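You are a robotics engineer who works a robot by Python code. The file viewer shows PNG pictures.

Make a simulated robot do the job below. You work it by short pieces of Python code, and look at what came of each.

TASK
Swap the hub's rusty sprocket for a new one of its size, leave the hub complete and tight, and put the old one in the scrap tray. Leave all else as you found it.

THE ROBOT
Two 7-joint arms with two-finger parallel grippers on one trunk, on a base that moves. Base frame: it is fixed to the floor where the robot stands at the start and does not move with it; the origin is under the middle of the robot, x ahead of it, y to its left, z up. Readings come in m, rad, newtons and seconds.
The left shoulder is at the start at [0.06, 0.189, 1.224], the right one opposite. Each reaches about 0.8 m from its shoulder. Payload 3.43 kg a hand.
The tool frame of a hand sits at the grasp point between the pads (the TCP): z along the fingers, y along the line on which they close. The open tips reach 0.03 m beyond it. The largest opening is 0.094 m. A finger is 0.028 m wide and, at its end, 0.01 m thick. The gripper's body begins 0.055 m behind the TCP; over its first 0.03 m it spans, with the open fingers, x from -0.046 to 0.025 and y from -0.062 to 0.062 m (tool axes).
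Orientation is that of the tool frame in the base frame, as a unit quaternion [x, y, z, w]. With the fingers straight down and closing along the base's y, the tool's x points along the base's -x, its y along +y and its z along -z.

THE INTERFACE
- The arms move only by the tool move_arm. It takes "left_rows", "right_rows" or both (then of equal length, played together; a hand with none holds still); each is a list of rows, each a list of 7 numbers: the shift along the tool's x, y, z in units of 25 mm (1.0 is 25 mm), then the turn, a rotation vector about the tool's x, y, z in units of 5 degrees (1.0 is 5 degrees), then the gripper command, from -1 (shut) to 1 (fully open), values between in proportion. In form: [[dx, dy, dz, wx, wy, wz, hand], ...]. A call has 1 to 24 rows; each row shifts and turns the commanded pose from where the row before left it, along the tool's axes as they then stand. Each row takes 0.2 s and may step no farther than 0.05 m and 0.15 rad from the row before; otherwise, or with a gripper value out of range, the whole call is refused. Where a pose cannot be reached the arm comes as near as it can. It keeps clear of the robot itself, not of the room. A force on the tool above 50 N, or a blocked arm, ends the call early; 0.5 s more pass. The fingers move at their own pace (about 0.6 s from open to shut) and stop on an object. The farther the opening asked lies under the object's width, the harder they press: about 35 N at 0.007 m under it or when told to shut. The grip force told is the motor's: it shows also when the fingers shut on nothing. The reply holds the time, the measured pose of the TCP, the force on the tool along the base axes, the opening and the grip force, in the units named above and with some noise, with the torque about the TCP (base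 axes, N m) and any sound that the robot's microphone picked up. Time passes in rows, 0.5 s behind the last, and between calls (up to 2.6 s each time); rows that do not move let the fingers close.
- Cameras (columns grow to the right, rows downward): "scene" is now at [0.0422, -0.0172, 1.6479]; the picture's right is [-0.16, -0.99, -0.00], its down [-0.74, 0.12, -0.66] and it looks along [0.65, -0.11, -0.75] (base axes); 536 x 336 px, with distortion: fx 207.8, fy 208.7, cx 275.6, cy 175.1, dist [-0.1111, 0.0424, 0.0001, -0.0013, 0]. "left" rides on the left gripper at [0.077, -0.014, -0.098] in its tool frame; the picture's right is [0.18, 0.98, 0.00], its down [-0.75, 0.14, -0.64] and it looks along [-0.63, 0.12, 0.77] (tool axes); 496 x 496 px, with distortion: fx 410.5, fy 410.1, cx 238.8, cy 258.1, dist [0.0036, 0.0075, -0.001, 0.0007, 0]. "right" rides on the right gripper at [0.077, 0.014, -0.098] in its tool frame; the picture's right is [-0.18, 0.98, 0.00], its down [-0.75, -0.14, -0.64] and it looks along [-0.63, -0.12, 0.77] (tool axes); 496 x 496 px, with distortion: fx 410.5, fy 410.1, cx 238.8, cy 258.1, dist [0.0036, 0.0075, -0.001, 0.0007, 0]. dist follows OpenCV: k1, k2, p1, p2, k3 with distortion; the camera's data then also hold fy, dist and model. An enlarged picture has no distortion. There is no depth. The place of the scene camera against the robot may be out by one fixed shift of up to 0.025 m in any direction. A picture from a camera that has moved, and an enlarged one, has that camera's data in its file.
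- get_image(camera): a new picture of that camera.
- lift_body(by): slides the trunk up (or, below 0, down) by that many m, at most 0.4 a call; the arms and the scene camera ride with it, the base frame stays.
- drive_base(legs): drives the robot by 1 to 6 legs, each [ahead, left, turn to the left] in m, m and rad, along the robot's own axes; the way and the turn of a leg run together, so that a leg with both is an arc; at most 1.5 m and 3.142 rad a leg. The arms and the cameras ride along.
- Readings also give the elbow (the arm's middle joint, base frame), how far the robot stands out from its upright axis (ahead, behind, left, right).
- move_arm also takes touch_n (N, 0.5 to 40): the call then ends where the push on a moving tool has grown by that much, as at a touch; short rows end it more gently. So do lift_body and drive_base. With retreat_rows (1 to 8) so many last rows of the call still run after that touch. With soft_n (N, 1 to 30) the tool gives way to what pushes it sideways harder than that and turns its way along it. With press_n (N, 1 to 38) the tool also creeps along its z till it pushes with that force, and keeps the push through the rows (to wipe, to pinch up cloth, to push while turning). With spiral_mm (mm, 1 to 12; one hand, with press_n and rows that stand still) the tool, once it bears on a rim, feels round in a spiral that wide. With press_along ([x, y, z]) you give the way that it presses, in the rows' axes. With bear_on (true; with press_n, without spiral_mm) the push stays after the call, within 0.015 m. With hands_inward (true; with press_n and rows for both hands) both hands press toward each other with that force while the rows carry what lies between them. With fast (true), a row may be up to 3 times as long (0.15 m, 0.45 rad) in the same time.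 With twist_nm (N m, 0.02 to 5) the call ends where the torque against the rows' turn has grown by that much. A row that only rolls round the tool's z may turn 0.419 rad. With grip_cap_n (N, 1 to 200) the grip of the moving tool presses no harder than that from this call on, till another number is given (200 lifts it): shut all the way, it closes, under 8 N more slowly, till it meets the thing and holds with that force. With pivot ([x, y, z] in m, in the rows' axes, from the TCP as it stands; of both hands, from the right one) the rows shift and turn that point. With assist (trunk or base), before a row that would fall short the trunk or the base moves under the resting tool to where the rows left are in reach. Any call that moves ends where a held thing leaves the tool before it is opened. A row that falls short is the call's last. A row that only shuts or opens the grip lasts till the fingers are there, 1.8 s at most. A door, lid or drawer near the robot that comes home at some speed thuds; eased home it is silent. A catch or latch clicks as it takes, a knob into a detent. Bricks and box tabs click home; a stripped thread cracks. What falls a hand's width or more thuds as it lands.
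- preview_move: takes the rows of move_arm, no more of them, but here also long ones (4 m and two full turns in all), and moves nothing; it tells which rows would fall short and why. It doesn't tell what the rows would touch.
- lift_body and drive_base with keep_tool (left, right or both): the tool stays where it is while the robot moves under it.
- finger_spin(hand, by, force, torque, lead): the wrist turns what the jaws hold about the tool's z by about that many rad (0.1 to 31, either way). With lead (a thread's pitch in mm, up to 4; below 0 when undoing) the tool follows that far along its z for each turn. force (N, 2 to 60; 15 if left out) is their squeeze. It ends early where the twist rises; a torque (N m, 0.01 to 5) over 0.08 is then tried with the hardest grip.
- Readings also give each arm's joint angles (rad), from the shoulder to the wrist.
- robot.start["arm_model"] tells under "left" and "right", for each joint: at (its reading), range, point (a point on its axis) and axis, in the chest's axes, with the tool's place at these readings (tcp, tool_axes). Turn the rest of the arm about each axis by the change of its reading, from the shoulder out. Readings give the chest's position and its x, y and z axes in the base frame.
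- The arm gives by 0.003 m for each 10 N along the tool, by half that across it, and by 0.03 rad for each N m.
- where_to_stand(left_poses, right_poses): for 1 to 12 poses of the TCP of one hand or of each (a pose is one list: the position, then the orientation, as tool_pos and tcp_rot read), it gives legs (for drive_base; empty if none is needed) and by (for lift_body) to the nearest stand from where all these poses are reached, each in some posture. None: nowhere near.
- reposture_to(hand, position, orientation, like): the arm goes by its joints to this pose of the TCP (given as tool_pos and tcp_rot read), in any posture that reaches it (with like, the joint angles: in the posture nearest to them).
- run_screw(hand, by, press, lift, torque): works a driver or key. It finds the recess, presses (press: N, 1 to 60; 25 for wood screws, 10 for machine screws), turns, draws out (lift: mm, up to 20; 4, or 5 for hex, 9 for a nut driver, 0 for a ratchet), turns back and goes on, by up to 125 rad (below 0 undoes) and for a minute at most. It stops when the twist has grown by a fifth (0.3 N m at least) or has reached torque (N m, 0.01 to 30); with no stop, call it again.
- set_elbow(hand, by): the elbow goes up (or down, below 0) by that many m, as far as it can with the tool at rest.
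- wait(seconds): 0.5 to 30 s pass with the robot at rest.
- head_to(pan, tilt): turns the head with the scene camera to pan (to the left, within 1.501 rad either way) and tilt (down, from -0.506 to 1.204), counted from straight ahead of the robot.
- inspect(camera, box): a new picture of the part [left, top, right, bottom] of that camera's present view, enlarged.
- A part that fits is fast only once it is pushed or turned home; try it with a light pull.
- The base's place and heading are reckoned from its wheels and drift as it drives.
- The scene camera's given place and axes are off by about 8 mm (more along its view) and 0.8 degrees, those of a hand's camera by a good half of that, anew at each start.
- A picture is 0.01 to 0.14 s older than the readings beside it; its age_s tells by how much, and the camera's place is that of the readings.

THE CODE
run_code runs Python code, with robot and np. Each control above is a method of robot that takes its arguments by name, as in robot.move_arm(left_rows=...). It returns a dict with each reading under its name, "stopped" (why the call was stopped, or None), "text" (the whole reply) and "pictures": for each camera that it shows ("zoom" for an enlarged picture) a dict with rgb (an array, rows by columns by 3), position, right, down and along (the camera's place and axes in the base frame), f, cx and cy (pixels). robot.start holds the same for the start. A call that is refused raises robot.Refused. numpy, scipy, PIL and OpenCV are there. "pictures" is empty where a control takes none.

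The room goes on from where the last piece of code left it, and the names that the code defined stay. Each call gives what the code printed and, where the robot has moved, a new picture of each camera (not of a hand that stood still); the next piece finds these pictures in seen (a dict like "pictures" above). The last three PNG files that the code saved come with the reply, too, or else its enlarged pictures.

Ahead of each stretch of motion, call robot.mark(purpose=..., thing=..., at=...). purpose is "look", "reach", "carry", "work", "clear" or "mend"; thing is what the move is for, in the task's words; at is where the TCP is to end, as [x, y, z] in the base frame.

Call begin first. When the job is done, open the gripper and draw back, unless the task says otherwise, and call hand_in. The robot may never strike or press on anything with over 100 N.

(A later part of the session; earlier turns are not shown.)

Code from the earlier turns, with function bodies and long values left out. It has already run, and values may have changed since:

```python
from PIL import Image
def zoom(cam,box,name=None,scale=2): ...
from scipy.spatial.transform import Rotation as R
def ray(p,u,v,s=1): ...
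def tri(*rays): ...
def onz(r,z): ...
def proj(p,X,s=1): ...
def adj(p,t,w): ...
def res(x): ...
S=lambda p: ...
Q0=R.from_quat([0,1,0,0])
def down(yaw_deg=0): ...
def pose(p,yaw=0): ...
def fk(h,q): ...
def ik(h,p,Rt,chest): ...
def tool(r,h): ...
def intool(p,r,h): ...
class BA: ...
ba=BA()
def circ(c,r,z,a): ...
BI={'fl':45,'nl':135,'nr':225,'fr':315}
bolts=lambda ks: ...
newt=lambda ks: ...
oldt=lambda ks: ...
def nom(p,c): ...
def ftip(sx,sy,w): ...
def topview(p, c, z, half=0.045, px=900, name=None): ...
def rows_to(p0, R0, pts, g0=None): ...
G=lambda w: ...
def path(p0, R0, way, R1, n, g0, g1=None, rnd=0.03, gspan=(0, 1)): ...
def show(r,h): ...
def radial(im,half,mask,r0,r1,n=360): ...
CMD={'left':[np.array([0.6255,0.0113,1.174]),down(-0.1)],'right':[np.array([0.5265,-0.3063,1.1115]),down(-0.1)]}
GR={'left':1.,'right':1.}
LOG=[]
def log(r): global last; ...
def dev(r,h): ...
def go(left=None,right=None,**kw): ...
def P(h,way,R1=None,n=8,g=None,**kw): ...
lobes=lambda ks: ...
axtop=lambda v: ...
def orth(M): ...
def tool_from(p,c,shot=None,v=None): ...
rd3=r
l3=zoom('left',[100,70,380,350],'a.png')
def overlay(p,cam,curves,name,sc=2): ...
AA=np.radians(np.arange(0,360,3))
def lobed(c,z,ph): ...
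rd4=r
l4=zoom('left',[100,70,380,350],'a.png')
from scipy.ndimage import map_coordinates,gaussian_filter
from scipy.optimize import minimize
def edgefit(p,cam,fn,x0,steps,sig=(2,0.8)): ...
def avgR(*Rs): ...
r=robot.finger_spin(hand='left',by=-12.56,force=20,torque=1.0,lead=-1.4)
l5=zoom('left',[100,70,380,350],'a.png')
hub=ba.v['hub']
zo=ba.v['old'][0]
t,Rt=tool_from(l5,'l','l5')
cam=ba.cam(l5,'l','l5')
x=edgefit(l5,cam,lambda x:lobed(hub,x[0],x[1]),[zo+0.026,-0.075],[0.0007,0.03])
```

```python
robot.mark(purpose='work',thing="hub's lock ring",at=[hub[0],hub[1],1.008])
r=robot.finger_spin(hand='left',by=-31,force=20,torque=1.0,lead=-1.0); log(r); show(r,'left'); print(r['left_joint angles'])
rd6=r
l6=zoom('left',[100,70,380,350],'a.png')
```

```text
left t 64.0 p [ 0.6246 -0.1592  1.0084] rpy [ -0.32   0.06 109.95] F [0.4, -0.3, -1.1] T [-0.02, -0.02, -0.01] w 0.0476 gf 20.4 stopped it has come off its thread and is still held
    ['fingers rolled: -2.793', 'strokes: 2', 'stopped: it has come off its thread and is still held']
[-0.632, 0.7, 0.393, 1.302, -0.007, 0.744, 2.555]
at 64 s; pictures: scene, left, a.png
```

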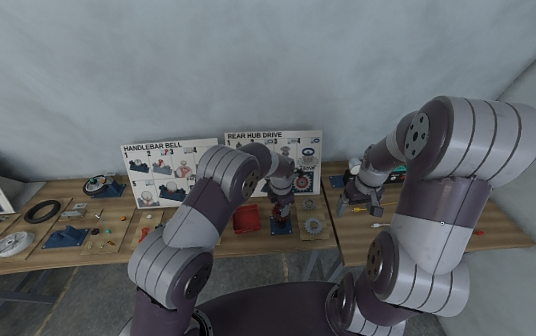

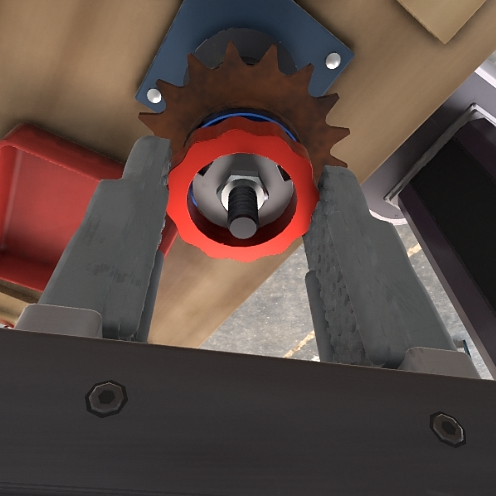

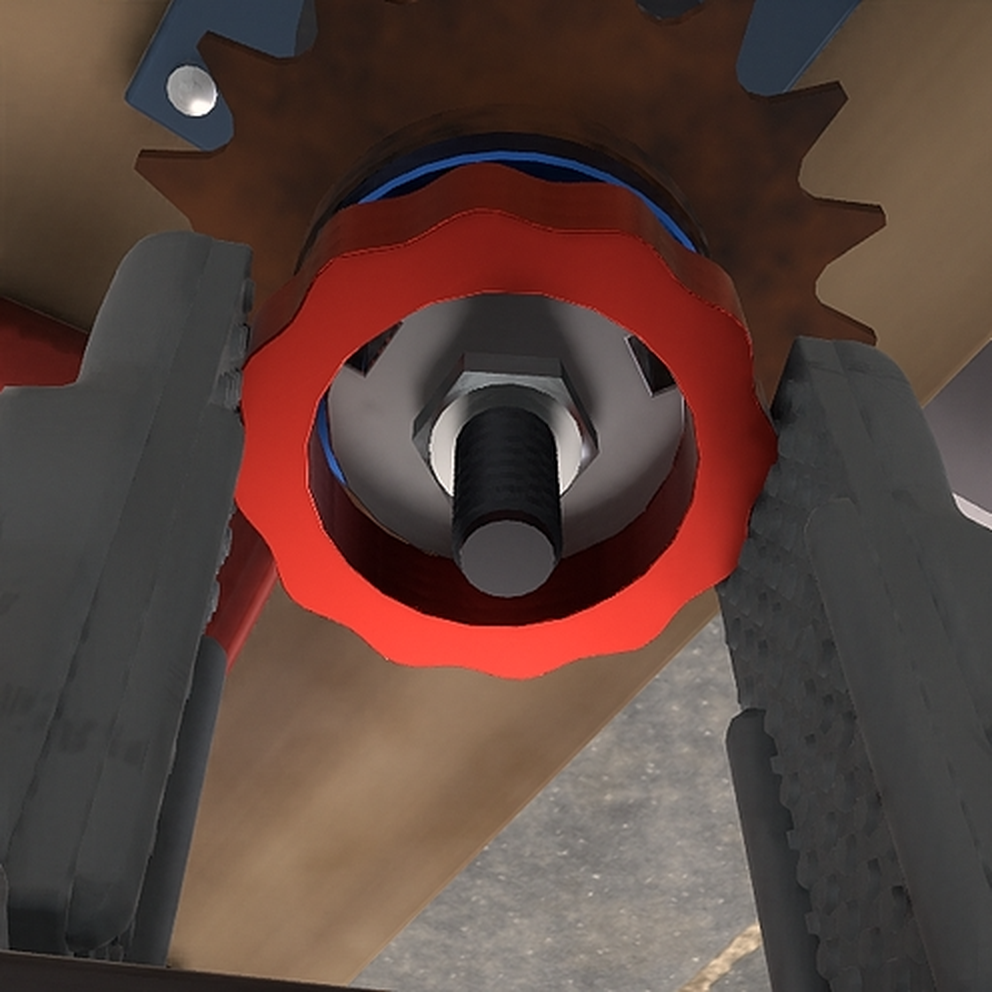

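```python
def match(name,p,c,shot,fnk,n,pts,sig=2):
    ba.shot(shot);pr=proj(ba.cam(p,c,shot),fnk(list(range(n)))(ba.v),2)
    ks=[int(np.argmin(np.linalg.norm(pr-np.array(q),axis=1))) for q in pts]
    print(name,ks,(np.array(pts)-pr[ks]).round().tolist())
    ba.add(name,p,c,shot,fnk(ks),pts,sig)
boltk=lambda ks:bolts([list(BI)[k] for k in ks])
match('l6o',l6,'l','l6',oldt,18,[(204,42),(137,160),(843,92),(884,215)])
match('l6b',l6,'l','l6',boltk,4,[(192,91)])
ba.add('l6a',l6,'l','l6',axtop,[(508,558)],2)
l6f=seen['left'];
ba.solve(); hub=ba.v['hub'];zo=ba.v['old'][0]
t,Rt=tool_from(l6,'l','l6');print(t,(Rt*Q0.inv()).as_euler('xyz',degrees=True),'tip',t+Rt.apply([0,0,0.03]))
cam=ba.cam(l6,'l','l6')
camT=ba.cam(nom(l6,'l'),'l')
ringT=edgefit(l6,camT,lambda x:np.vstack([lobed(x[:2],x[2],x[3]),circ(x[:2],0.0175,x[2],AA)]),[0,0,0.0225,np.radians(15)],[0.0005,0.0005,0.0007,0.03]);print('ring in tool',ringT)
l6z=zoom('left',[170,85,310,225])
overlay(l6z,ba.cam(l6z,'l','l6'),[(circ(hub,0.022,zo,AA),(0,255,255)),(circ(hub,0.022,zo+0.006,AA),(255,255,0)),(circ(hub,0.022,zo+0.013,AA),(0,255,0))],'a.png')
overlay(l6,camT,[(lobed(ringT[:2],ringT[2],ringT[3]),(0,255,0)),(lobed(ringT[:2],ringT[2]+0.009,ringT[3]),(255,255,0))],'b.png')
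```

```text
l6o [9, 8, 14, 15] [[-10.0, 4.0], [-12.0, 2.0], [-8.0, 3.0], [-7.0, 1.0]]
l6b [0] [[-8.0, 2.0]]
cost 96.40966181942194 480
cam_s [-0.003   0.0071 -0.0202 -0.0006 -0.0162 -0.0024] +- [0.002  0.0022 0.0021 0.0026 0.0023 0.0022]
cam_l [-0.0017  0.0007  0.0098 -0.002   0.0006  0.0083] +- [0.0002 0.0004 0.0007 0.0012 0.0011 0.001 ]
cam_r [ 0.0008  0.0005  0.0051  0.0018  0.004  -0.0034] +- [0.0003 0.0004 0.0007 0.0015 0.0016 0.0013]
odo [-0.0017  0.0012 -0.002 ] +- [0.0007 0.0011 0.0017]
hub [ 0.6252 -0.1577] +- [0.0002 0.0002]
bolt [ 0.0362  0.8549 -0.0731] +- [0.0001 0.0009 0.002 ]
new [ 0.5901 -0.2911  0.8679  2.8928] +- [0.0003 0.0003 0.0008 0.0015]
rt [0.0403] +- [0.0001]
old [0.9539 2.8943] +- [0.0007 0.0014]
fin [0.0136 0.0007 0.0297] +- [0.0001 0.0001 0.0006]
axz [0.9984] +- [0.0007]
z5b 0.3; zrb 0.7; zlb 0.4; s1b 0.4; r2b 0.5; l1b 0.3; r1n 0.7; zr2n 0.8; s3n 1.1; s1o 1.0; fl0 1.1; fl1 1.8; fl2 0.1; fl3 1.8; fr0 1.0; fr1 1.2; fr2 3.2; fr3 0.6; r2o 1.2; l1o 0.5; l2o 1.4; l2b 0.1; fl3n 1.0; r3n 0.5; r3b 1.0; fl4 1.6; fl5 1.3; fl6 0.3; l2a 0.7; z5a 0.1; s1a 0.2; l3o 1.2; l3b 0.7; l3a 1.6; fl7 0.8; fl8 0.5; fl9 0.5; l4o 2.4; l4a 1.1; l4b 0.4; l5o 2.7; l5a 1.3; l5b 1.0; l6o 1.2; l6b 0.6; l6a 1.2; 
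[ 0.6257 -0.1582  1.0076] [ -0.3007  -0.0341 110.0072] tip [ 0.6259 -0.1581  0.9776]
ring in tool [-0.0002 -0.0001  0.0214  0.2618]
at 64 s; pictures: a.png, b.png
```

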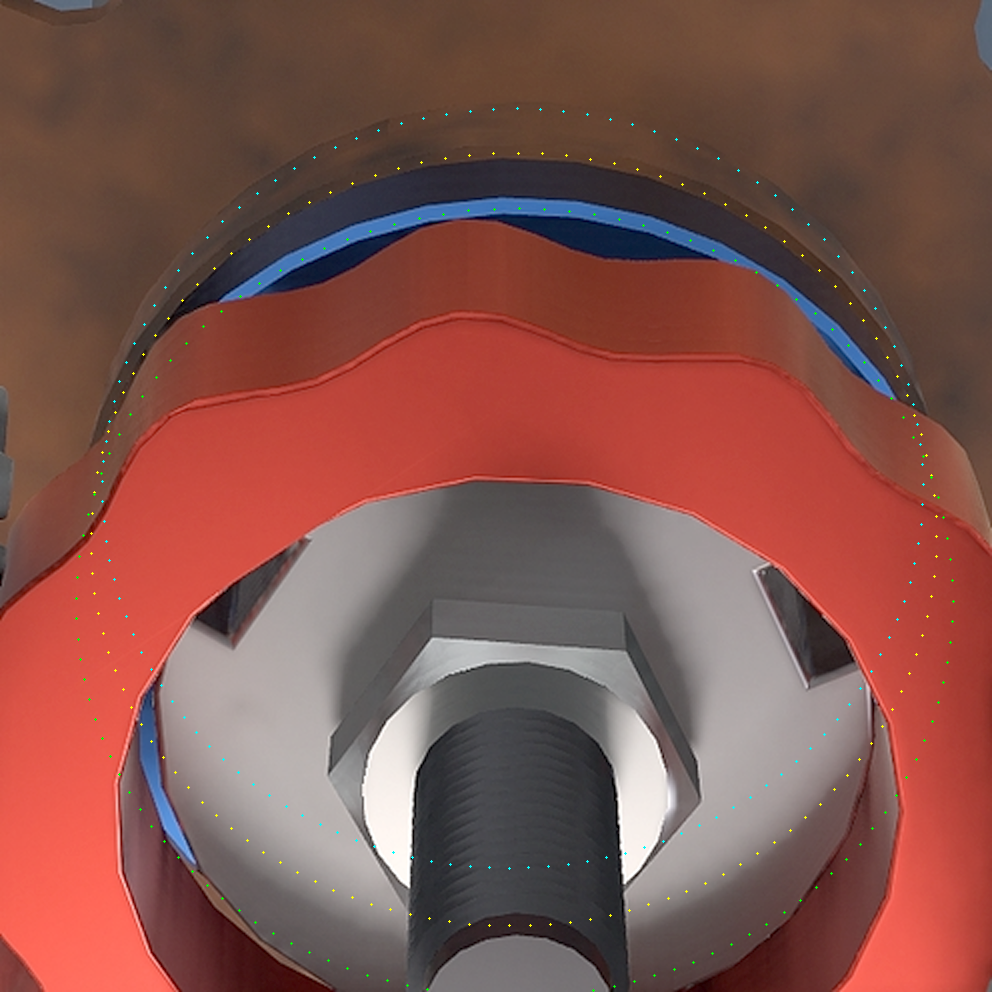

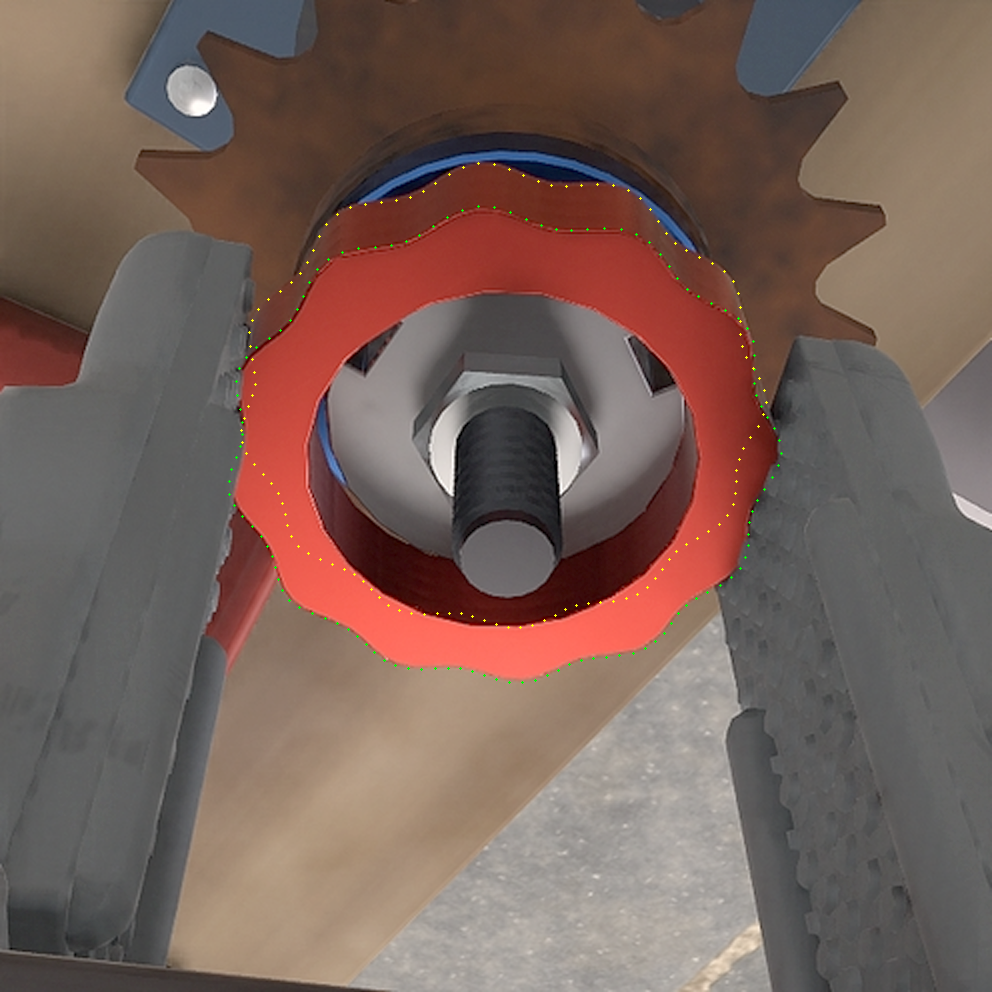

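```python
CMD['left']=[(t+tool(rd6,'left')[0])/2,avgR(Rt,tool(rd6,'left')[1])];GR['left']=-1.
p0=CMD['left'][0]
LW=[0.57,0.19,1.07]
Lp=P('left',[[p0[0],p0[1],1.07],LW],down(110),16,-1,rnd=0.03)
Rp=P('right',[[hub[0],hub[1],1.085],[hub[0],hub[1],1.04]],down(0),12,G(0.060),rnd=0.04)
Rp=[(CMD['right'][0],CMD['right'][1],1.)]*5+Rp; Lp=Lp+[Lp[-1]]
pv=robot.preview_move(left_rows=rows_to(*CMD['left'],Lp),right_rows=rows_to(*CMD['right'],Rp));print(pv['text'])
print([round(float(np.linalg.norm((a[0]-b[0])[:2])),3) for a,b in zip(Lp,Rp)])
if 'every row is in reach' in pv['text']:
    robot.mark(purpose='carry',thing="hub's lock ring",at=LW)
    rd7=go(left=Lp,right=Rp)
    r7=zoom('right',[110,10,380,280],'a.png')
```

```text
every row is in reach
[0.243, 0.243, 0.247, 0.265, 0.289, 0.305, 0.316, 0.325, 0.331, 0.335, 0.337, 0.338, 0.338, 0.338, 0.341, 0.352, 0.352]
left t 68.5 p [0.5697 0.1902 1.0697] rpy [ -0.32   0.06 109.95] F [0.4, -0.1, -0.5] T [0.01, 0.0, 0.0] w 0.0474 gf 34.1 stopped None
    ["left joints allow a turn about the tool's z of: [4.712, -1.222]", "right joints allow a turn about the tool's z of: [2.618, -3.142]"]
   dev left mm [-0.3  0.2 -0.3] deg [ 0.06 -0.32 -0.05]
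right t 68.5 p [ 0.623  -0.1572  1.0402] rpy [0.34 0.34 0.  ] F [0.2, 0.2, -0.2] T [-0.01, 0.01, 0.03] w 0.0597 gf 0.1 stopped None
    ["left joints allow a turn about the tool's z of: [4.712, -1.222]", "right joints allow a turn about the tool's z of: [2.618, -3.142]"]
   dev right mm [-2.2  0.5  0.2] deg [ 0.34  0.34 -0.  ]
at 69 s; pictures: scene, right, left, a.png
```

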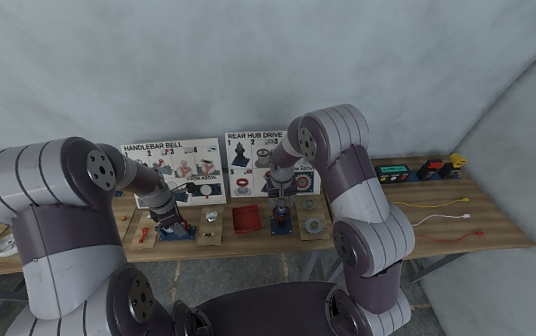

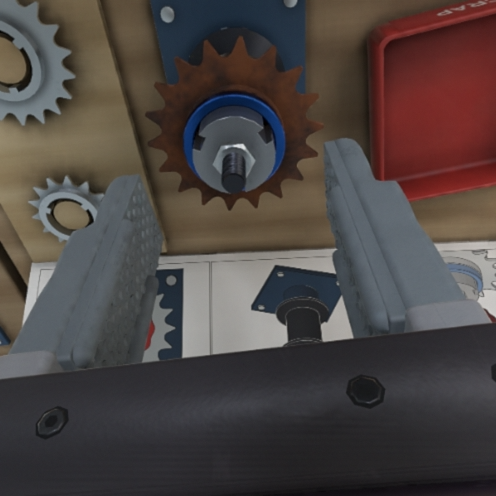

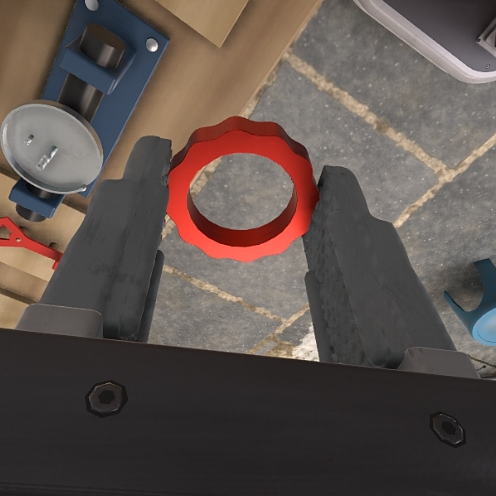

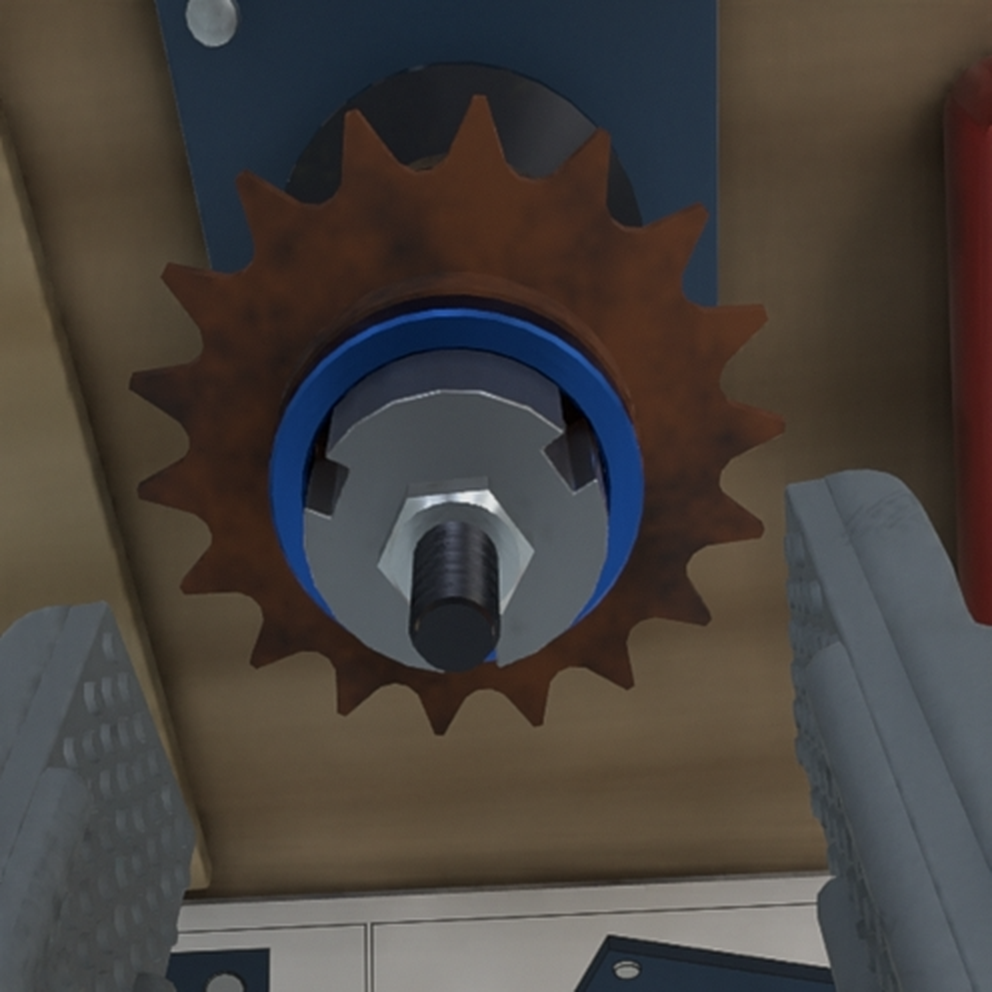

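```python
match('r7o',r7,'r','r7',oldt,18,[(479,98),(603,132),(702,208),(764,312),(785,423),(763,529),(708,620),(630,687),(537,725),(441,734),(344,714),(255,665),(185,587),(139,490),(130,380),(164,271),(243,175),(352,113)])
match('r7b',r7,'r','r7',boltk,4,[(211,21)])
ba.add('r7a',r7,'r','r7',axtop,[(456,637)],2)
ba.add('fr7',nom(r7,'r'),'r',None,ftip(1,-1,0.060),[(107,601)],2)
ba.add('fr8',nom(r7,'r'),'r',None,ftip(1,1,0.060),[(785,485)],2)
ba.add('fr9',nom(r7,'r'),'r',None,ftip(-1,-1,0.060),[(194,833)],3)
ba.solve(); hub=ba.v['hub'];zo=ba.v['old'][0]
t,Rt=tool_from(r7,'r','r7');print(t,(Rt*Q0.inv()).as_euler('xyz',degrees=True),'tip',t+Rt.apply([0,0,0.03]))
r7z=zoom('right',[170,75,300,205])
cam=ba.cam(r7z,'r','r7')
x=edgefit(r7z,cam,lambda x:circ(x[:2],x[3],x[2],AA),[*hub,zo+0.012,0.0215],[0.0003,0.0003,0.00001,0.0003]);print(x[:2]-hub,x[2]-zo,x[3])
x=edgefit(r7z,cam,lambda x:circ(hub,x[1],x[0],AA),[zo+0.012,0.0215],[0.0007,0.0003]);print(x[0]-zo,x[1])
cur=[(circ(hub,0.0225,zo,AA),(0,255,255)),(circ(hub,0.0225,zo+0.006,AA),(255,255,0)),(circ(hub,0.0215,zo+0.012,AA),(0,255,0))]
overlay(r7z,cam,cur,'a.png')
s7=zoom('scene',[268,198,294,224]); 
Image.fromarray((255*(s7['rgb']/255.)**0.6).astype(np.uint8)).resize((1072,664),Image.LANCZOS).save('b.png')
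```

```text
r7o [0, 1, 2, 3, 4, 5, 6, 7, 8, 9, 10, 11, 12, 13, 14, 15, 16, 17] [[-18.0, 11.0], [-20.0, 11.0], [-21.0, 10.0], [-20.0, 10.0], [-16.0, 8.0], [-16.0, 6.0], [-16.0, 8.0], [-16.0, 9.0], [-16.0, 8.0], [-13.0, 8.0], [-12.0, 8.0], [-13.0, 8.0], [-12.0, 5.0], [-14.0, 6.0], [-15.0, 7.0], [-15.0, 10.0], [-13.0, 10.0], [-16.0, 10.0]]
r7b [2] [[-12.0, 11.0]]
cost 115.17547598559622 532
cam_s [-0.0031  0.0071 -0.0196 -0.0007 -0.0159 -0.002 ] +- [0.0019 0.0022 0.0021 0.0025 0.0023 0.0021]
cam_l [-0.0017  0.0007  0.01   -0.0019  0.0002  0.0086] +- [0.0002 0.0004 0.0006 0.0012 0.0011 0.001 ]
cam_r [ 0.0009  0.0007  0.0051  0.0029  0.0038 -0.003 ] +- [0.0002 0.0004 0.0007 0.0013 0.0014 0.0011]
odo [-0.0014  0.001  -0.0021] +- [0.0007 0.0011 0.0017]
hub [ 0.6253 -0.158 ] +- [0.0002 0.0002]
bolt [ 0.0362  0.8549 -0.0736] +- [0.0001 0.0009 0.0019]
new [ 0.5901 -0.2913  0.8679  2.8921] +- [0.0003 0.0003 0.0008 0.0014]
rt [0.0403] +- [0.0001]
old [0.9538 2.8936] +- [0.0007 0.0013]
fin [0.0136 0.0007 0.0297] +- [0.0001 0.0001 0.0006]
axz [0.9984] +- [0.0007]
z5b 0.3; zrb 0.7; zlb 0.4; s1b 0.5; r2b 0.4; l1b 0.3; r1n 0.7; zr2n 0.8; s3n 1.1; s1o 1.0; fl0 1.1; fl1 1.9; fl2 0.5; fl3 1.6; fr0 1.1; fr1 1.7; fr2 3.2; fr3 2.2; r2o 1.1; l1o 0.5; l2o 1.4; l2b 0.0; fl3n 1.1; r3n 0.5; r3b 1.1; fl4 1.5; fl5 1.1; fl6 0.6; l2a 0.8; z5a 0.1; s1a 0.3; l3o 1.2; l3b 0.7; l3a 1.6; fl7 0.8; fl8 0.3; fl9 0.7; l4o 2.4; l4a 1.0; l4b 0.5; l5o 2.7; l5a 1.1; l5b 1.0; l6o 1.2; l6b 0.5; l6a 1.1; r7o 1.3; r7b 1.0; r7a 0.9; fr7 0.4; fr8 0.8; fr9 2.0; 
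[ 0.6234 -0.1568  1.0398] [ 0.2352  0.2856 -0.0782] tip [ 0.6233 -0.1566  1.0098]
[ 0.0001 -0.0001] 0.011998550325767576 0.022088236304344613
0.012249605858465684 0.0220459191428381
at 69 s; pictures: a.png, b.png
```

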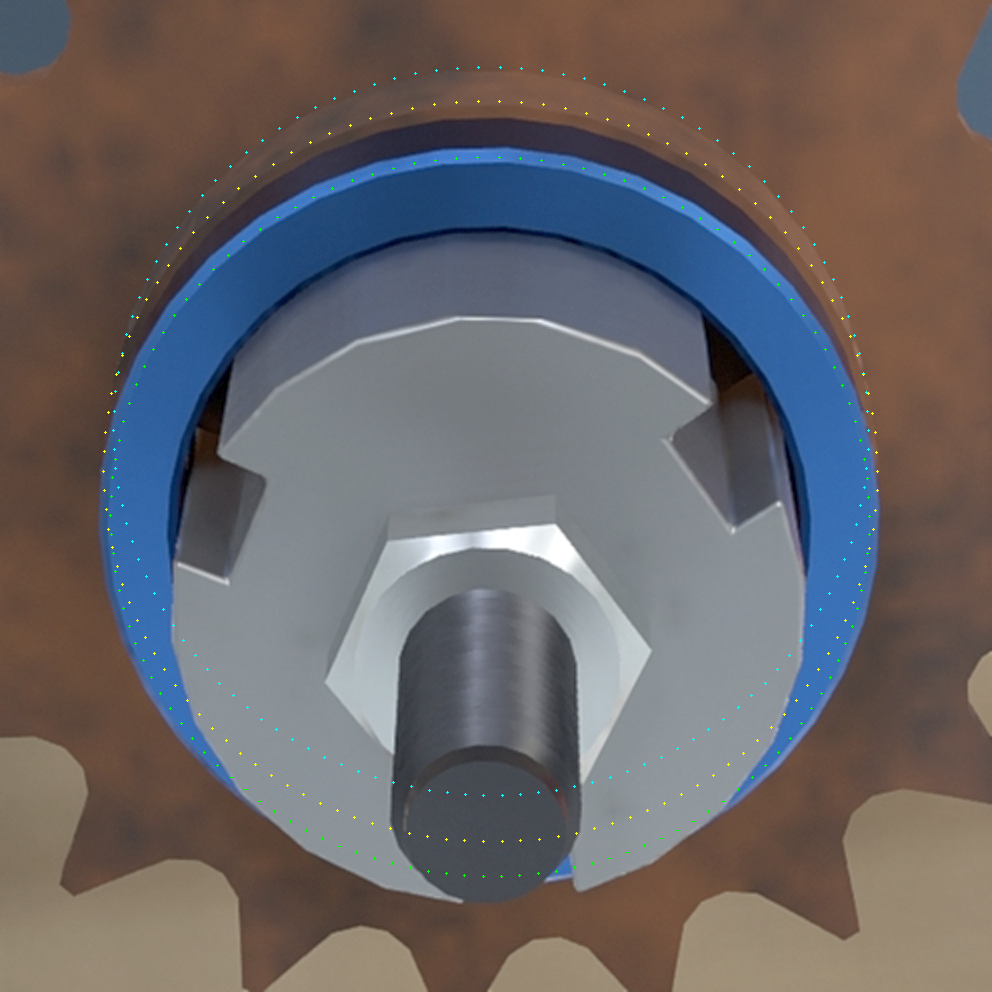

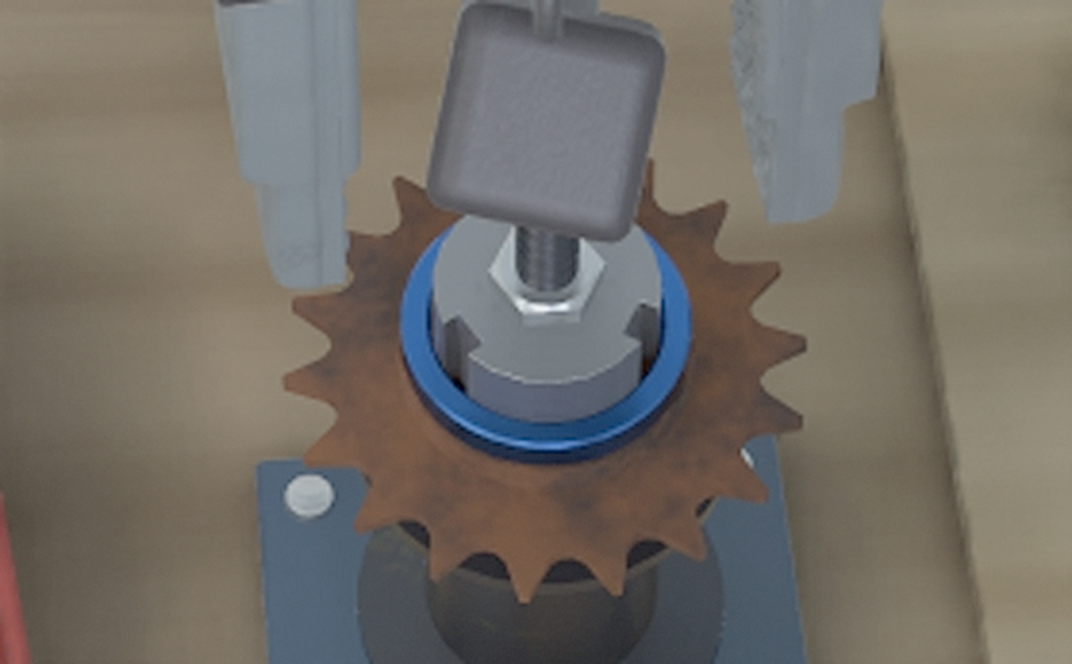

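```python
CMD['right']=[t,avgR(Rt,tool(rd7,'right')[1],CMD['right'][1])]
tgt=[hub[0],hub[1],zo+0.0078+0.03]
robot.mark(purpose='reach',thing="hub's blue spacer",at=tgt)
rd8=go(right=P('right',[[hub[0],hub[1],1.015],tgt],down(0),5,G(0.054)))
r8=zoom('right',[100,50,380,330],'a.png')
```

```text
right t 69.9 p [ 0.627  -0.1584  0.9914] rpy [0.   0.11 0.  ] F [0.6, -0.1, 0.2] T [0.01, 0.0, 0.01] w 0.0536 gf 0.1 stopped None
    ["right joints allow a turn about the tool's z of: [2.618, -3.142]"]
   dev right mm [ 1.7 -0.4 -0.2] deg [-0.    0.11 -0.  ]
at 70 s; pictures: scene, right, a.png
```

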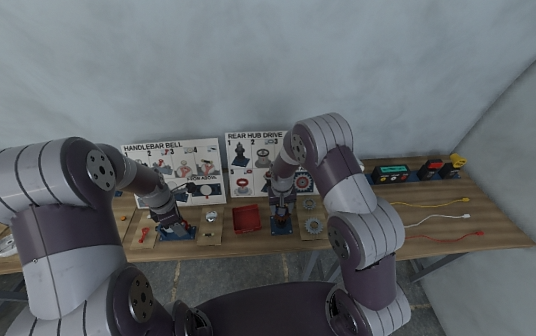

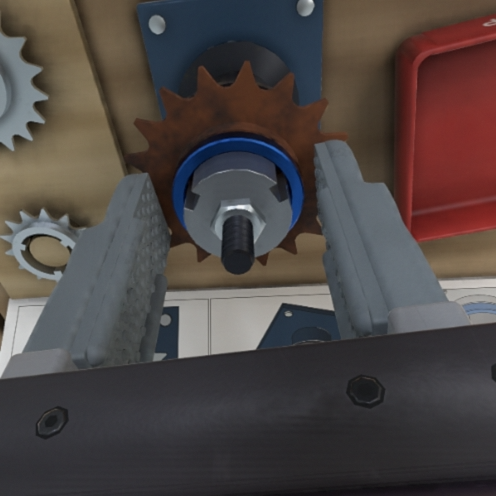

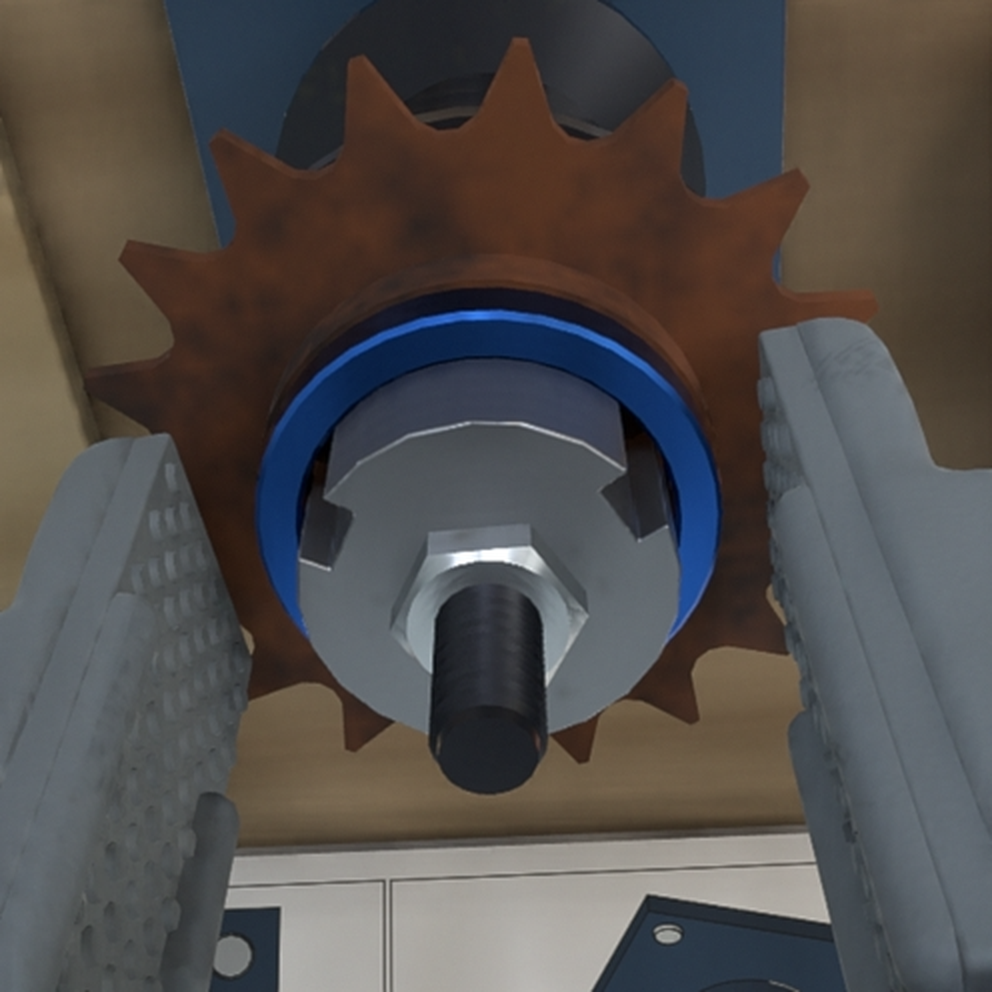

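```python
match('r8o',r8,'r','r8',oldt,18,[(520,45),(680,89),(803,182),(877,306),(694,722),(585,762),(351,750),(86,384),(123,255),(216,141),(356,64)])
ba.add('r8a',r8,'r','r8',axtop,[(489,750)],2)
ba.add('fr10',nom(r8,'r'),'r',None,ftip(1,-1,0.0538),[(170,433)],2)
ba.add('fr11',nom(r8,'r'),'r',None,ftip(1,1,0.0538),[(758,334)],2)
ba.solve(False); hub=ba.v['hub'];zo=ba.v['old'][0];print(hub,zo,ba.v['shot_r8'],ba.v['cam_r'])
t,Rt=tool_from(r8,'r','r8');tip=t+Rt.apply([0,0,0.03]);print(t,(Rt*Q0.inv()).as_euler('xyz',degrees=True),'tip rel',(tip-[*hub,zo])*1000)
for r_,c_ in LOG: print(r_['clock'],r_['chest position'],r_['chest axes'][2],r_['left_tool_pos'],r_['right_tool_pos'])
cur=[(circ(hub,0.0225,zo,AA),(0,255,255)),(circ(hub,0.022,zo+0.007,AA),(255,255,0)),(circ(hub,0.022,zo+0.0125,AA),(0,255,0))]
overlay(r8,ba.cam(r8,'r','r8'),cur,'a.png')
```

```text
r8o [0, 1, 2, 3, 7, 8, 10, 14, 15, 16, 17] [[-16.0, 10.0], [-14.0, 12.0], [-14.0, 12.0], [-11.0, 13.0], [-12.0, 11.0], [-10.0, 11.0], [-12.0, 10.0], [-15.0, 11.0], [-15.0, 11.0], [-15.0, 11.0], [-15.0, 10.0]]
[ 0.6253 -0.1582] 0.9540306356311425 [ 0.0009 -0.0007  0.0001  0.0015  0.0012  0.0001] [ 0.0009  0.0007  0.0053  0.0033  0.0038 -0.0029]
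[ 0.6257 -0.1588  0.9908] [ 0.0037  0.1386 -0.0472] tip rel [ 0.3003 -0.6143  6.7563]
5.3 [0.1867, -0.071, 1.2231] [0.0012, -0.001, 1.0] [0.6205, -0.159, 1.0463] [0.5125, -0.3735, 1.1124]
6.9 [0.1869, -0.0712, 1.2231] [0.0014, -0.0012, 1.0] [0.6258, -0.1583, 0.9977] [0.5127, -0.3738, 1.1124]
24.9 [0.1869, -0.0711, 1.2231] [0.0014, -0.0011, 1.0] [0.6257, -0.1585, 1.0004] [0.5124, -0.3747, 1.1118]
25.5 [0.1869, -0.0711, 1.2231] [0.0013, -0.0011, 1.0] [0.6243, -0.158, 0.9981] [0.5123, -0.3747, 1.1118]
57.0 [0.1869, -0.0711, 1.2232] [0.0013, -0.0011, 1.0] [0.6258, -0.1585, 1.0032] [0.5123, -0.3747, 1.1119]
64.0 [0.1869, -0.0713, 1.2231] [0.0014, -0.0012, 1.0] [0.6246, -0.1592, 1.0084] [0.5123, -0.3749, 1.1118]
68.5 [0.1866, -0.0682, 1.2238] [0.0016, 0.0005, 1.0] [0.5697, 0.1902, 1.0697] [0.623, -0.1572, 1.0402]
69.9 [0.1867, -0.0682, 1.2238] [0.0017, 0.0005, 1.0] [0.5697, 0.1903, 1.0697] [0.627, -0.1584, 0.9914]
at 70 s; pictures: a.png
```

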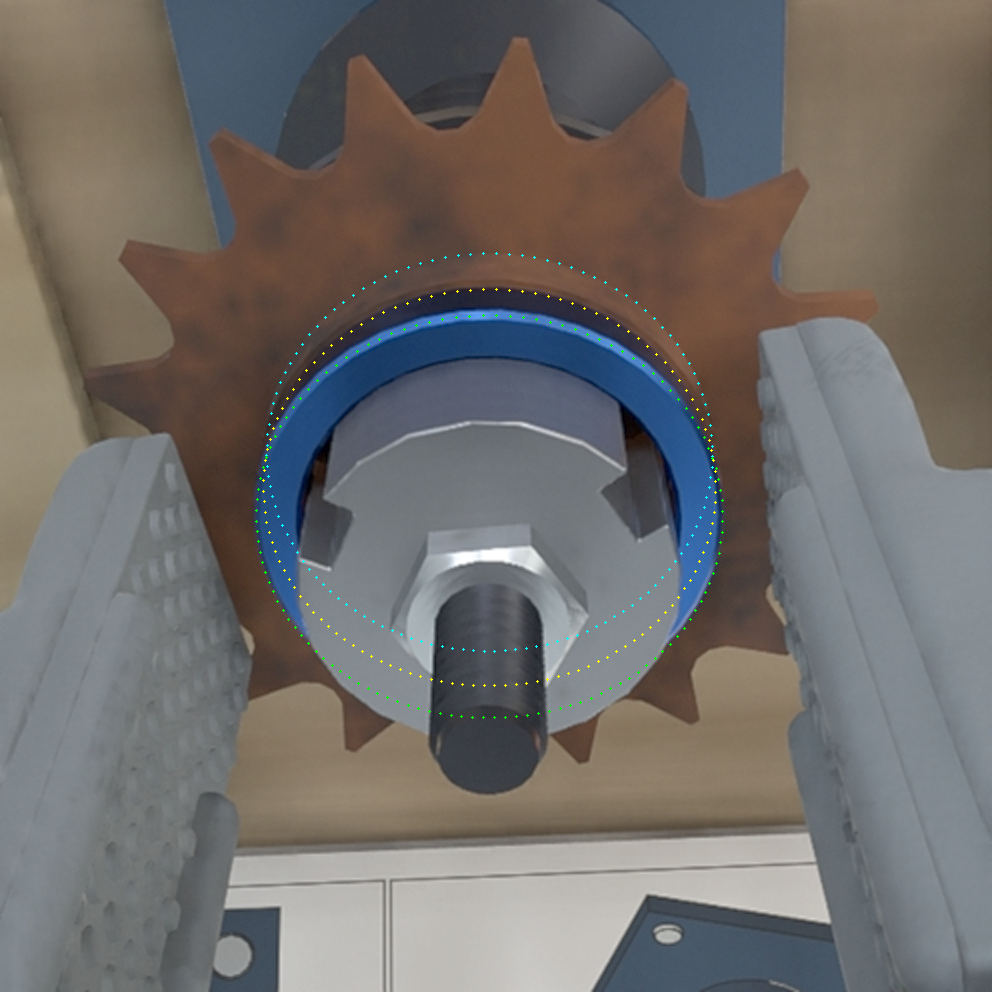

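```python
CMD['right'][0]=t.copy()
g=[hub[0],hub[1],zo+0.0076+0.03]
robot.mark(purpose='reach',thing="hub's blue spacer",at=g)
rd9=go(right=[(np.array(g),down(0),G(0.049)),(np.array(g),down(0),-1),(np.array(g),down(0),-1)])
r9=zoom('right',[100,50,380,330],'a.png')
if 0.040<rd9['right_gripper_width']<0.0455:
    robot.mark(purpose='carry',thing="hub's blue spacer",at=[hub[0],hub[1],1.036])
    rd10=go(right=P('right',[[hub[0],hub[1],1.036]],n=6))
    r10=zoom('right',[100,50,380,330],'b.png')
```

```text
right t 71.1 p [ 0.6269 -0.1587  0.9942] rpy [0. 0. 0.] F [-0.2, -0.8, -0.1] T [0.01, 0.0, -0.02] w 0.0427 gf 35.2 stopped None
    ["right joints allow a turn about the tool's z of: [2.618, -3.142]"]
   dev right mm [ 1.6 -0.5  2.6] deg [0. 0. 0.]
right t 72.6 p [ 0.6245 -0.1579  1.0367] rpy [-0.23 -0.11  0.  ] F [-0.4, 0.5, -0.2] T [0.04, 0.01, -0.05] w 0.0427 gf 35.0 stopped None
    ["right joints allow a turn about the tool's z of: [2.618, -3.142]"]
   dev right mm [-0.8  0.3  0.7] deg [-0.23 -0.11  0.  ]
at 73 s; pictures: scene, right, a.png, b.png
```

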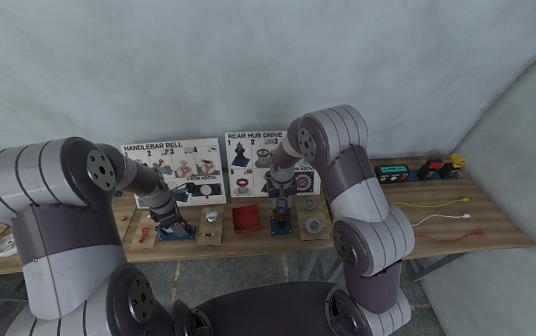

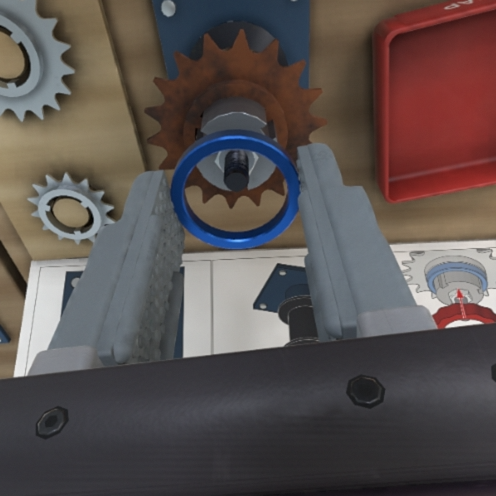

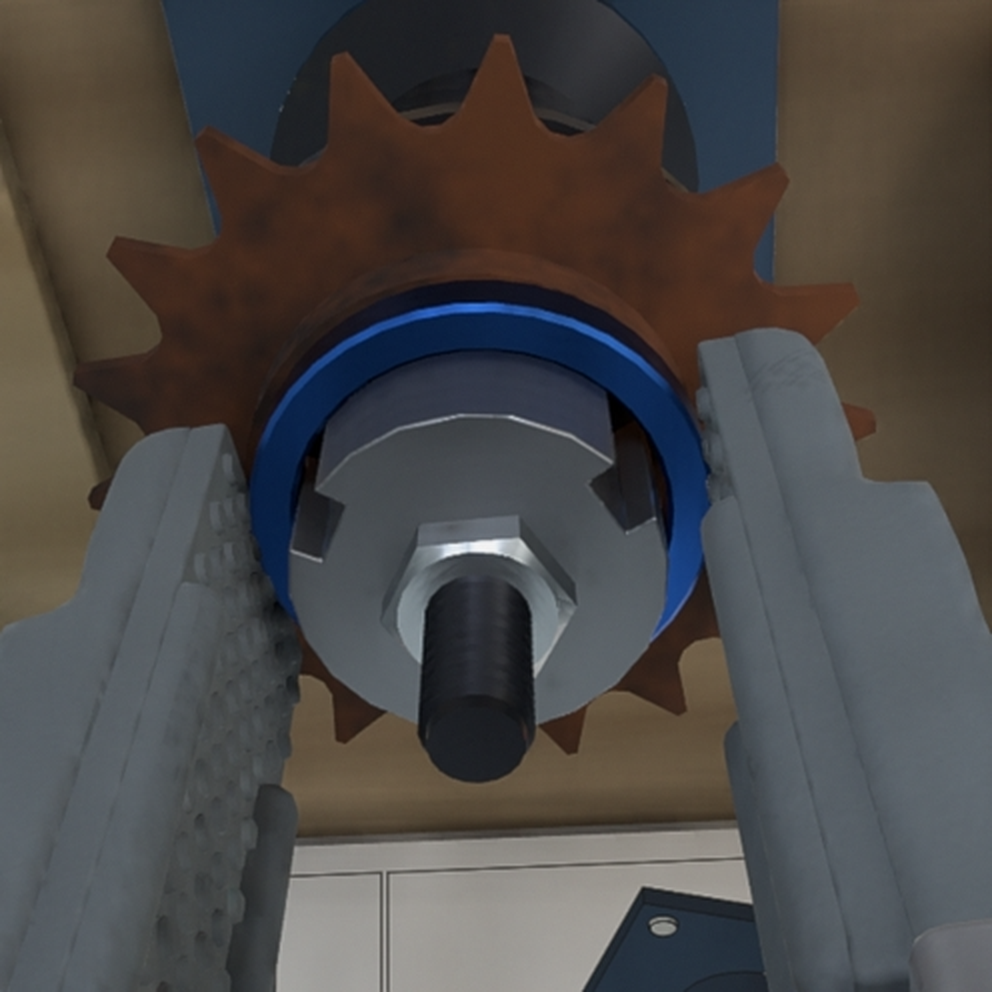

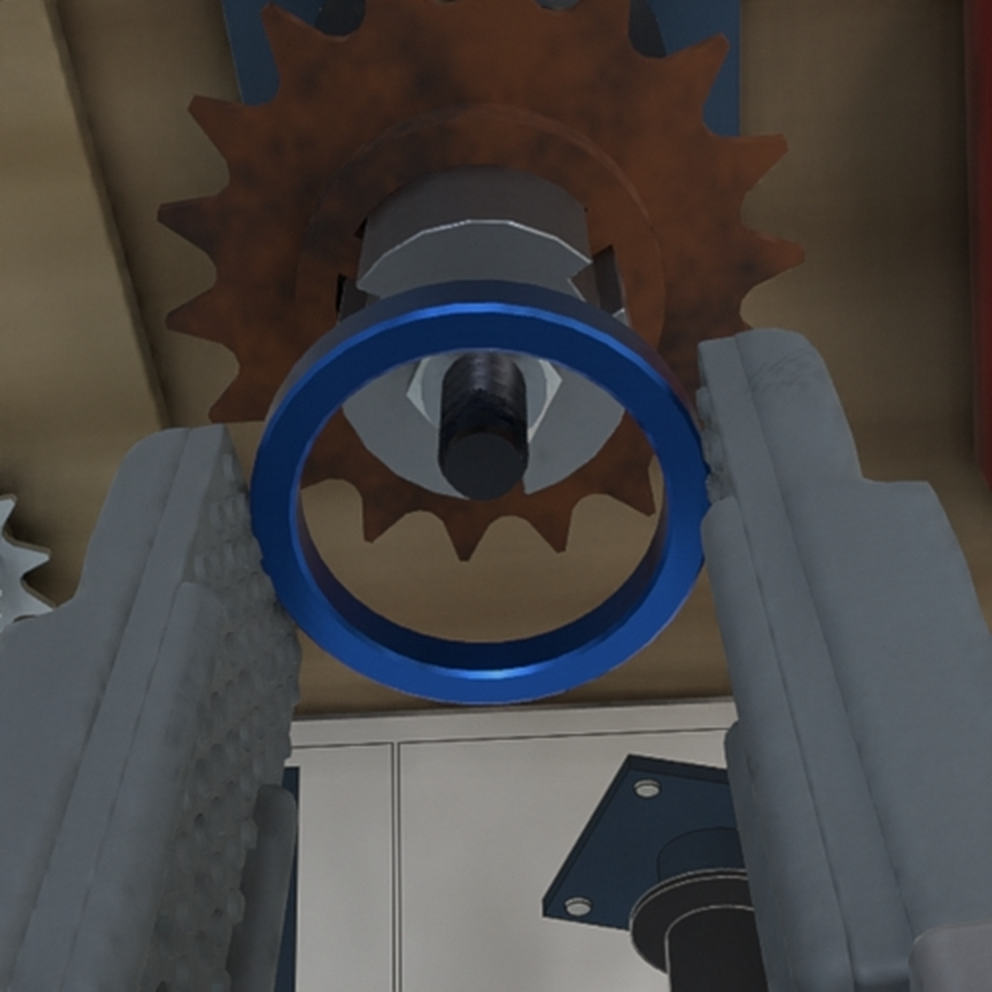

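```python
camT=ba.cam(nom(r10,'r'),'r')
spT=edgefit(r10,camT,lambda x:circ(x[:2],0.022,x[2],AA),[0,0,0.026],[0.0004,0.0004,0.0007]);print('spacer in tool',spT)
SP=[0.568,-0.03]
robot.mark(purpose='carry',thing="hub's blue spacer",at=[*SP,0.879])
pts=P('right',[[*SP,1.042],[*SP,0.887]],n=11,rnd=0.06)
print(robot.preview_move(right_rows=rows_to(*CMD['right'],pts))['text'])
go(right=pts)
rd11=go(right=[(np.array([*SP,z]),down(0),-1) for z in np.arange(0.8845,0.871,-0.0025)],touch_n=2.5)
r11=zoom('right',[100,50,380,330],'a.png')
```

```text
spacer in tool [-0.0007 -0.0004  0.0278]
every row is in reach
right t 75.3 p [ 0.5693 -0.0311  0.8876] rpy [-0.23  0.    0.  ] F [0.0, -0.4, 0.4] T [-0.02, 0.01, 0.0] w 0.0427 gf 34.9 stopped None
    ["right joints allow a turn about the tool's z of: [2.269, -3.491]"]
   dev right mm [ 1.3 -1.1  0.6] deg [-0.23  0.    0.  ]
right t 76.8 p [ 0.57   -0.0291  0.8809] rpy [-0.23  0.    0.  ] F [0.2, 0.0, -0.7] T [0.01, -0.01, -0.02] w 0.0427 gf 34.7 stopped stopped in row 5 (right hand): the force on the tool changed by as much as was asked; the commanded pose now lies on the row's line, as far along as the tool got
    ["right joints allow a turn about the tool's z of: [2.269, -3.491]", "stopped in row 5 (right hand): the force on the tool changed by as much as was asked; the commanded pose now lies on the row's line, as far along as the tool got"]
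   dev right mm [2.  0.9 8.9] deg [-0.23  0.    0.  ]
at 77 s; pictures: scene, right, a.png
```

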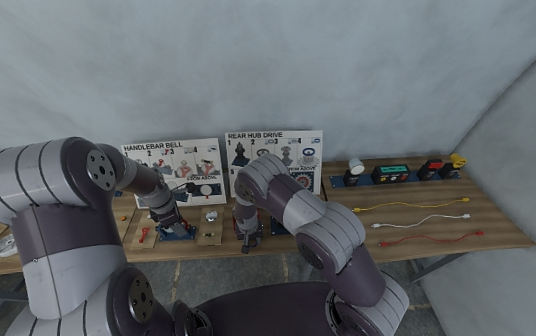

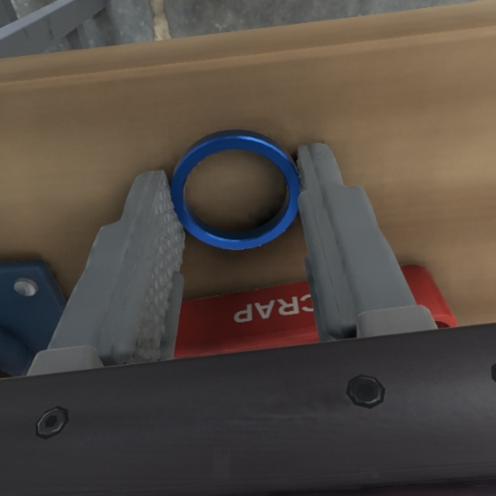

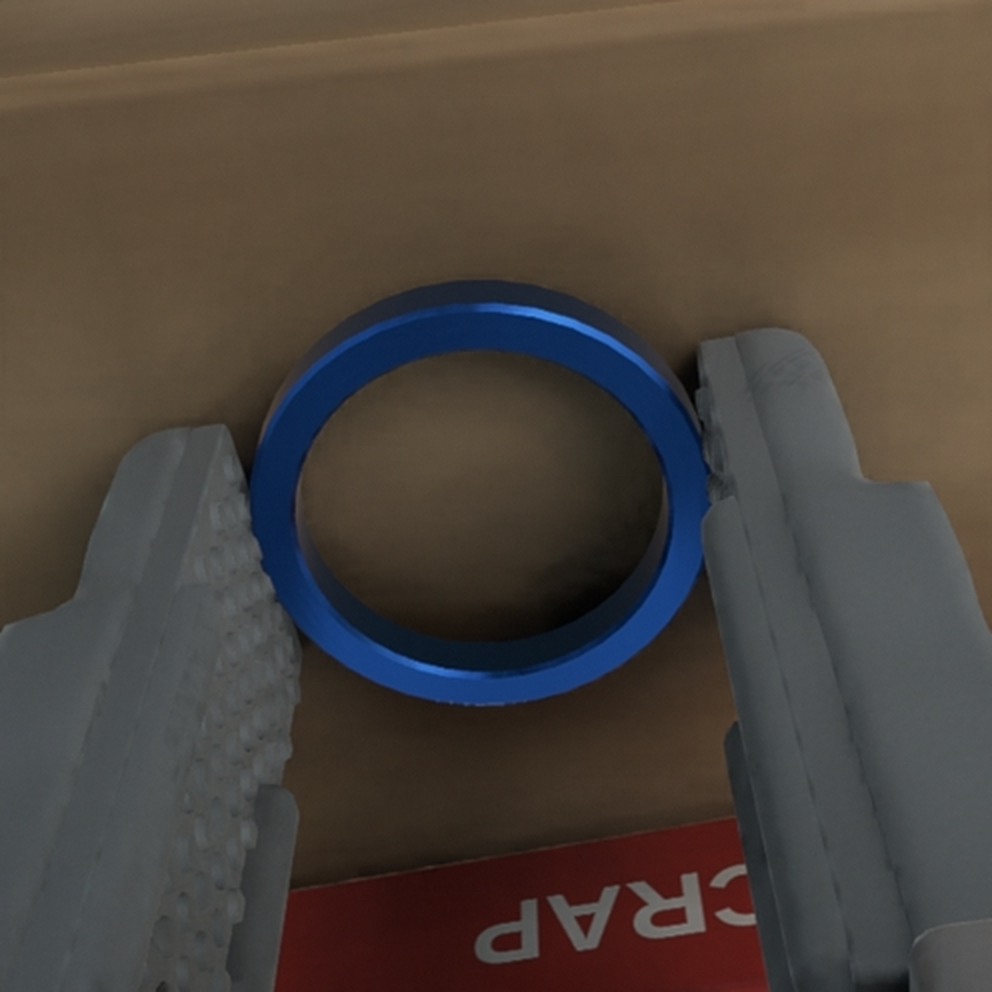

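```python
t11,_=tool_from(r11,'r');print(t11)
CMD['right'][0]=np.array([*SP,0.8803])
robot.mark(purpose='clear',thing="hub's blue spacer",at=[*SP,0.8803])
go(right=[(CMD['right'][0],down(0),G(0.055))])
tgt=[hub[0],hub[1],zo+0.034]
robot.mark(purpose='reach',thing="rusty sprocket",at=tgt)
pts=P('right',[[*SP,1.055],[hub[0],hub[1],1.055],tgt],n=14,rnd=0.04)
rd12=go(right=pts)
r12=zoom('right',[100,50,380,330],'a.png')
```

```text
[ 0.5699 -0.0312  0.8808]
right t 77.3 p [ 0.5696 -0.0291  0.8812] rpy [-0.23  0.    0.  ] F [0.2, 0.1, -0.7] T [0.04, -0.03, 0.02] w 0.0546 gf 0.1 stopped None
    ["right joints allow a turn about the tool's z of: [2.269, -3.491]"]
   dev right mm [1.6 0.9 0.9] deg [-0.23  0.    0.  ]
right t 80.6 p [ 0.6263 -0.158   0.9886] rpy [-0.11  0.11 -0.11] F [0.3, 0.1, 0.0] T [0.0, -0.01, -0.03] w 0.0546 gf 0.0 stopped None
    ["right joints allow a turn about the tool's z of: [2.618, -3.142]"]
   dev right mm [1.  0.2 0.6] deg [-0.11  0.11 -0.11]
at 81 s; pictures: scene, right, a.png
```

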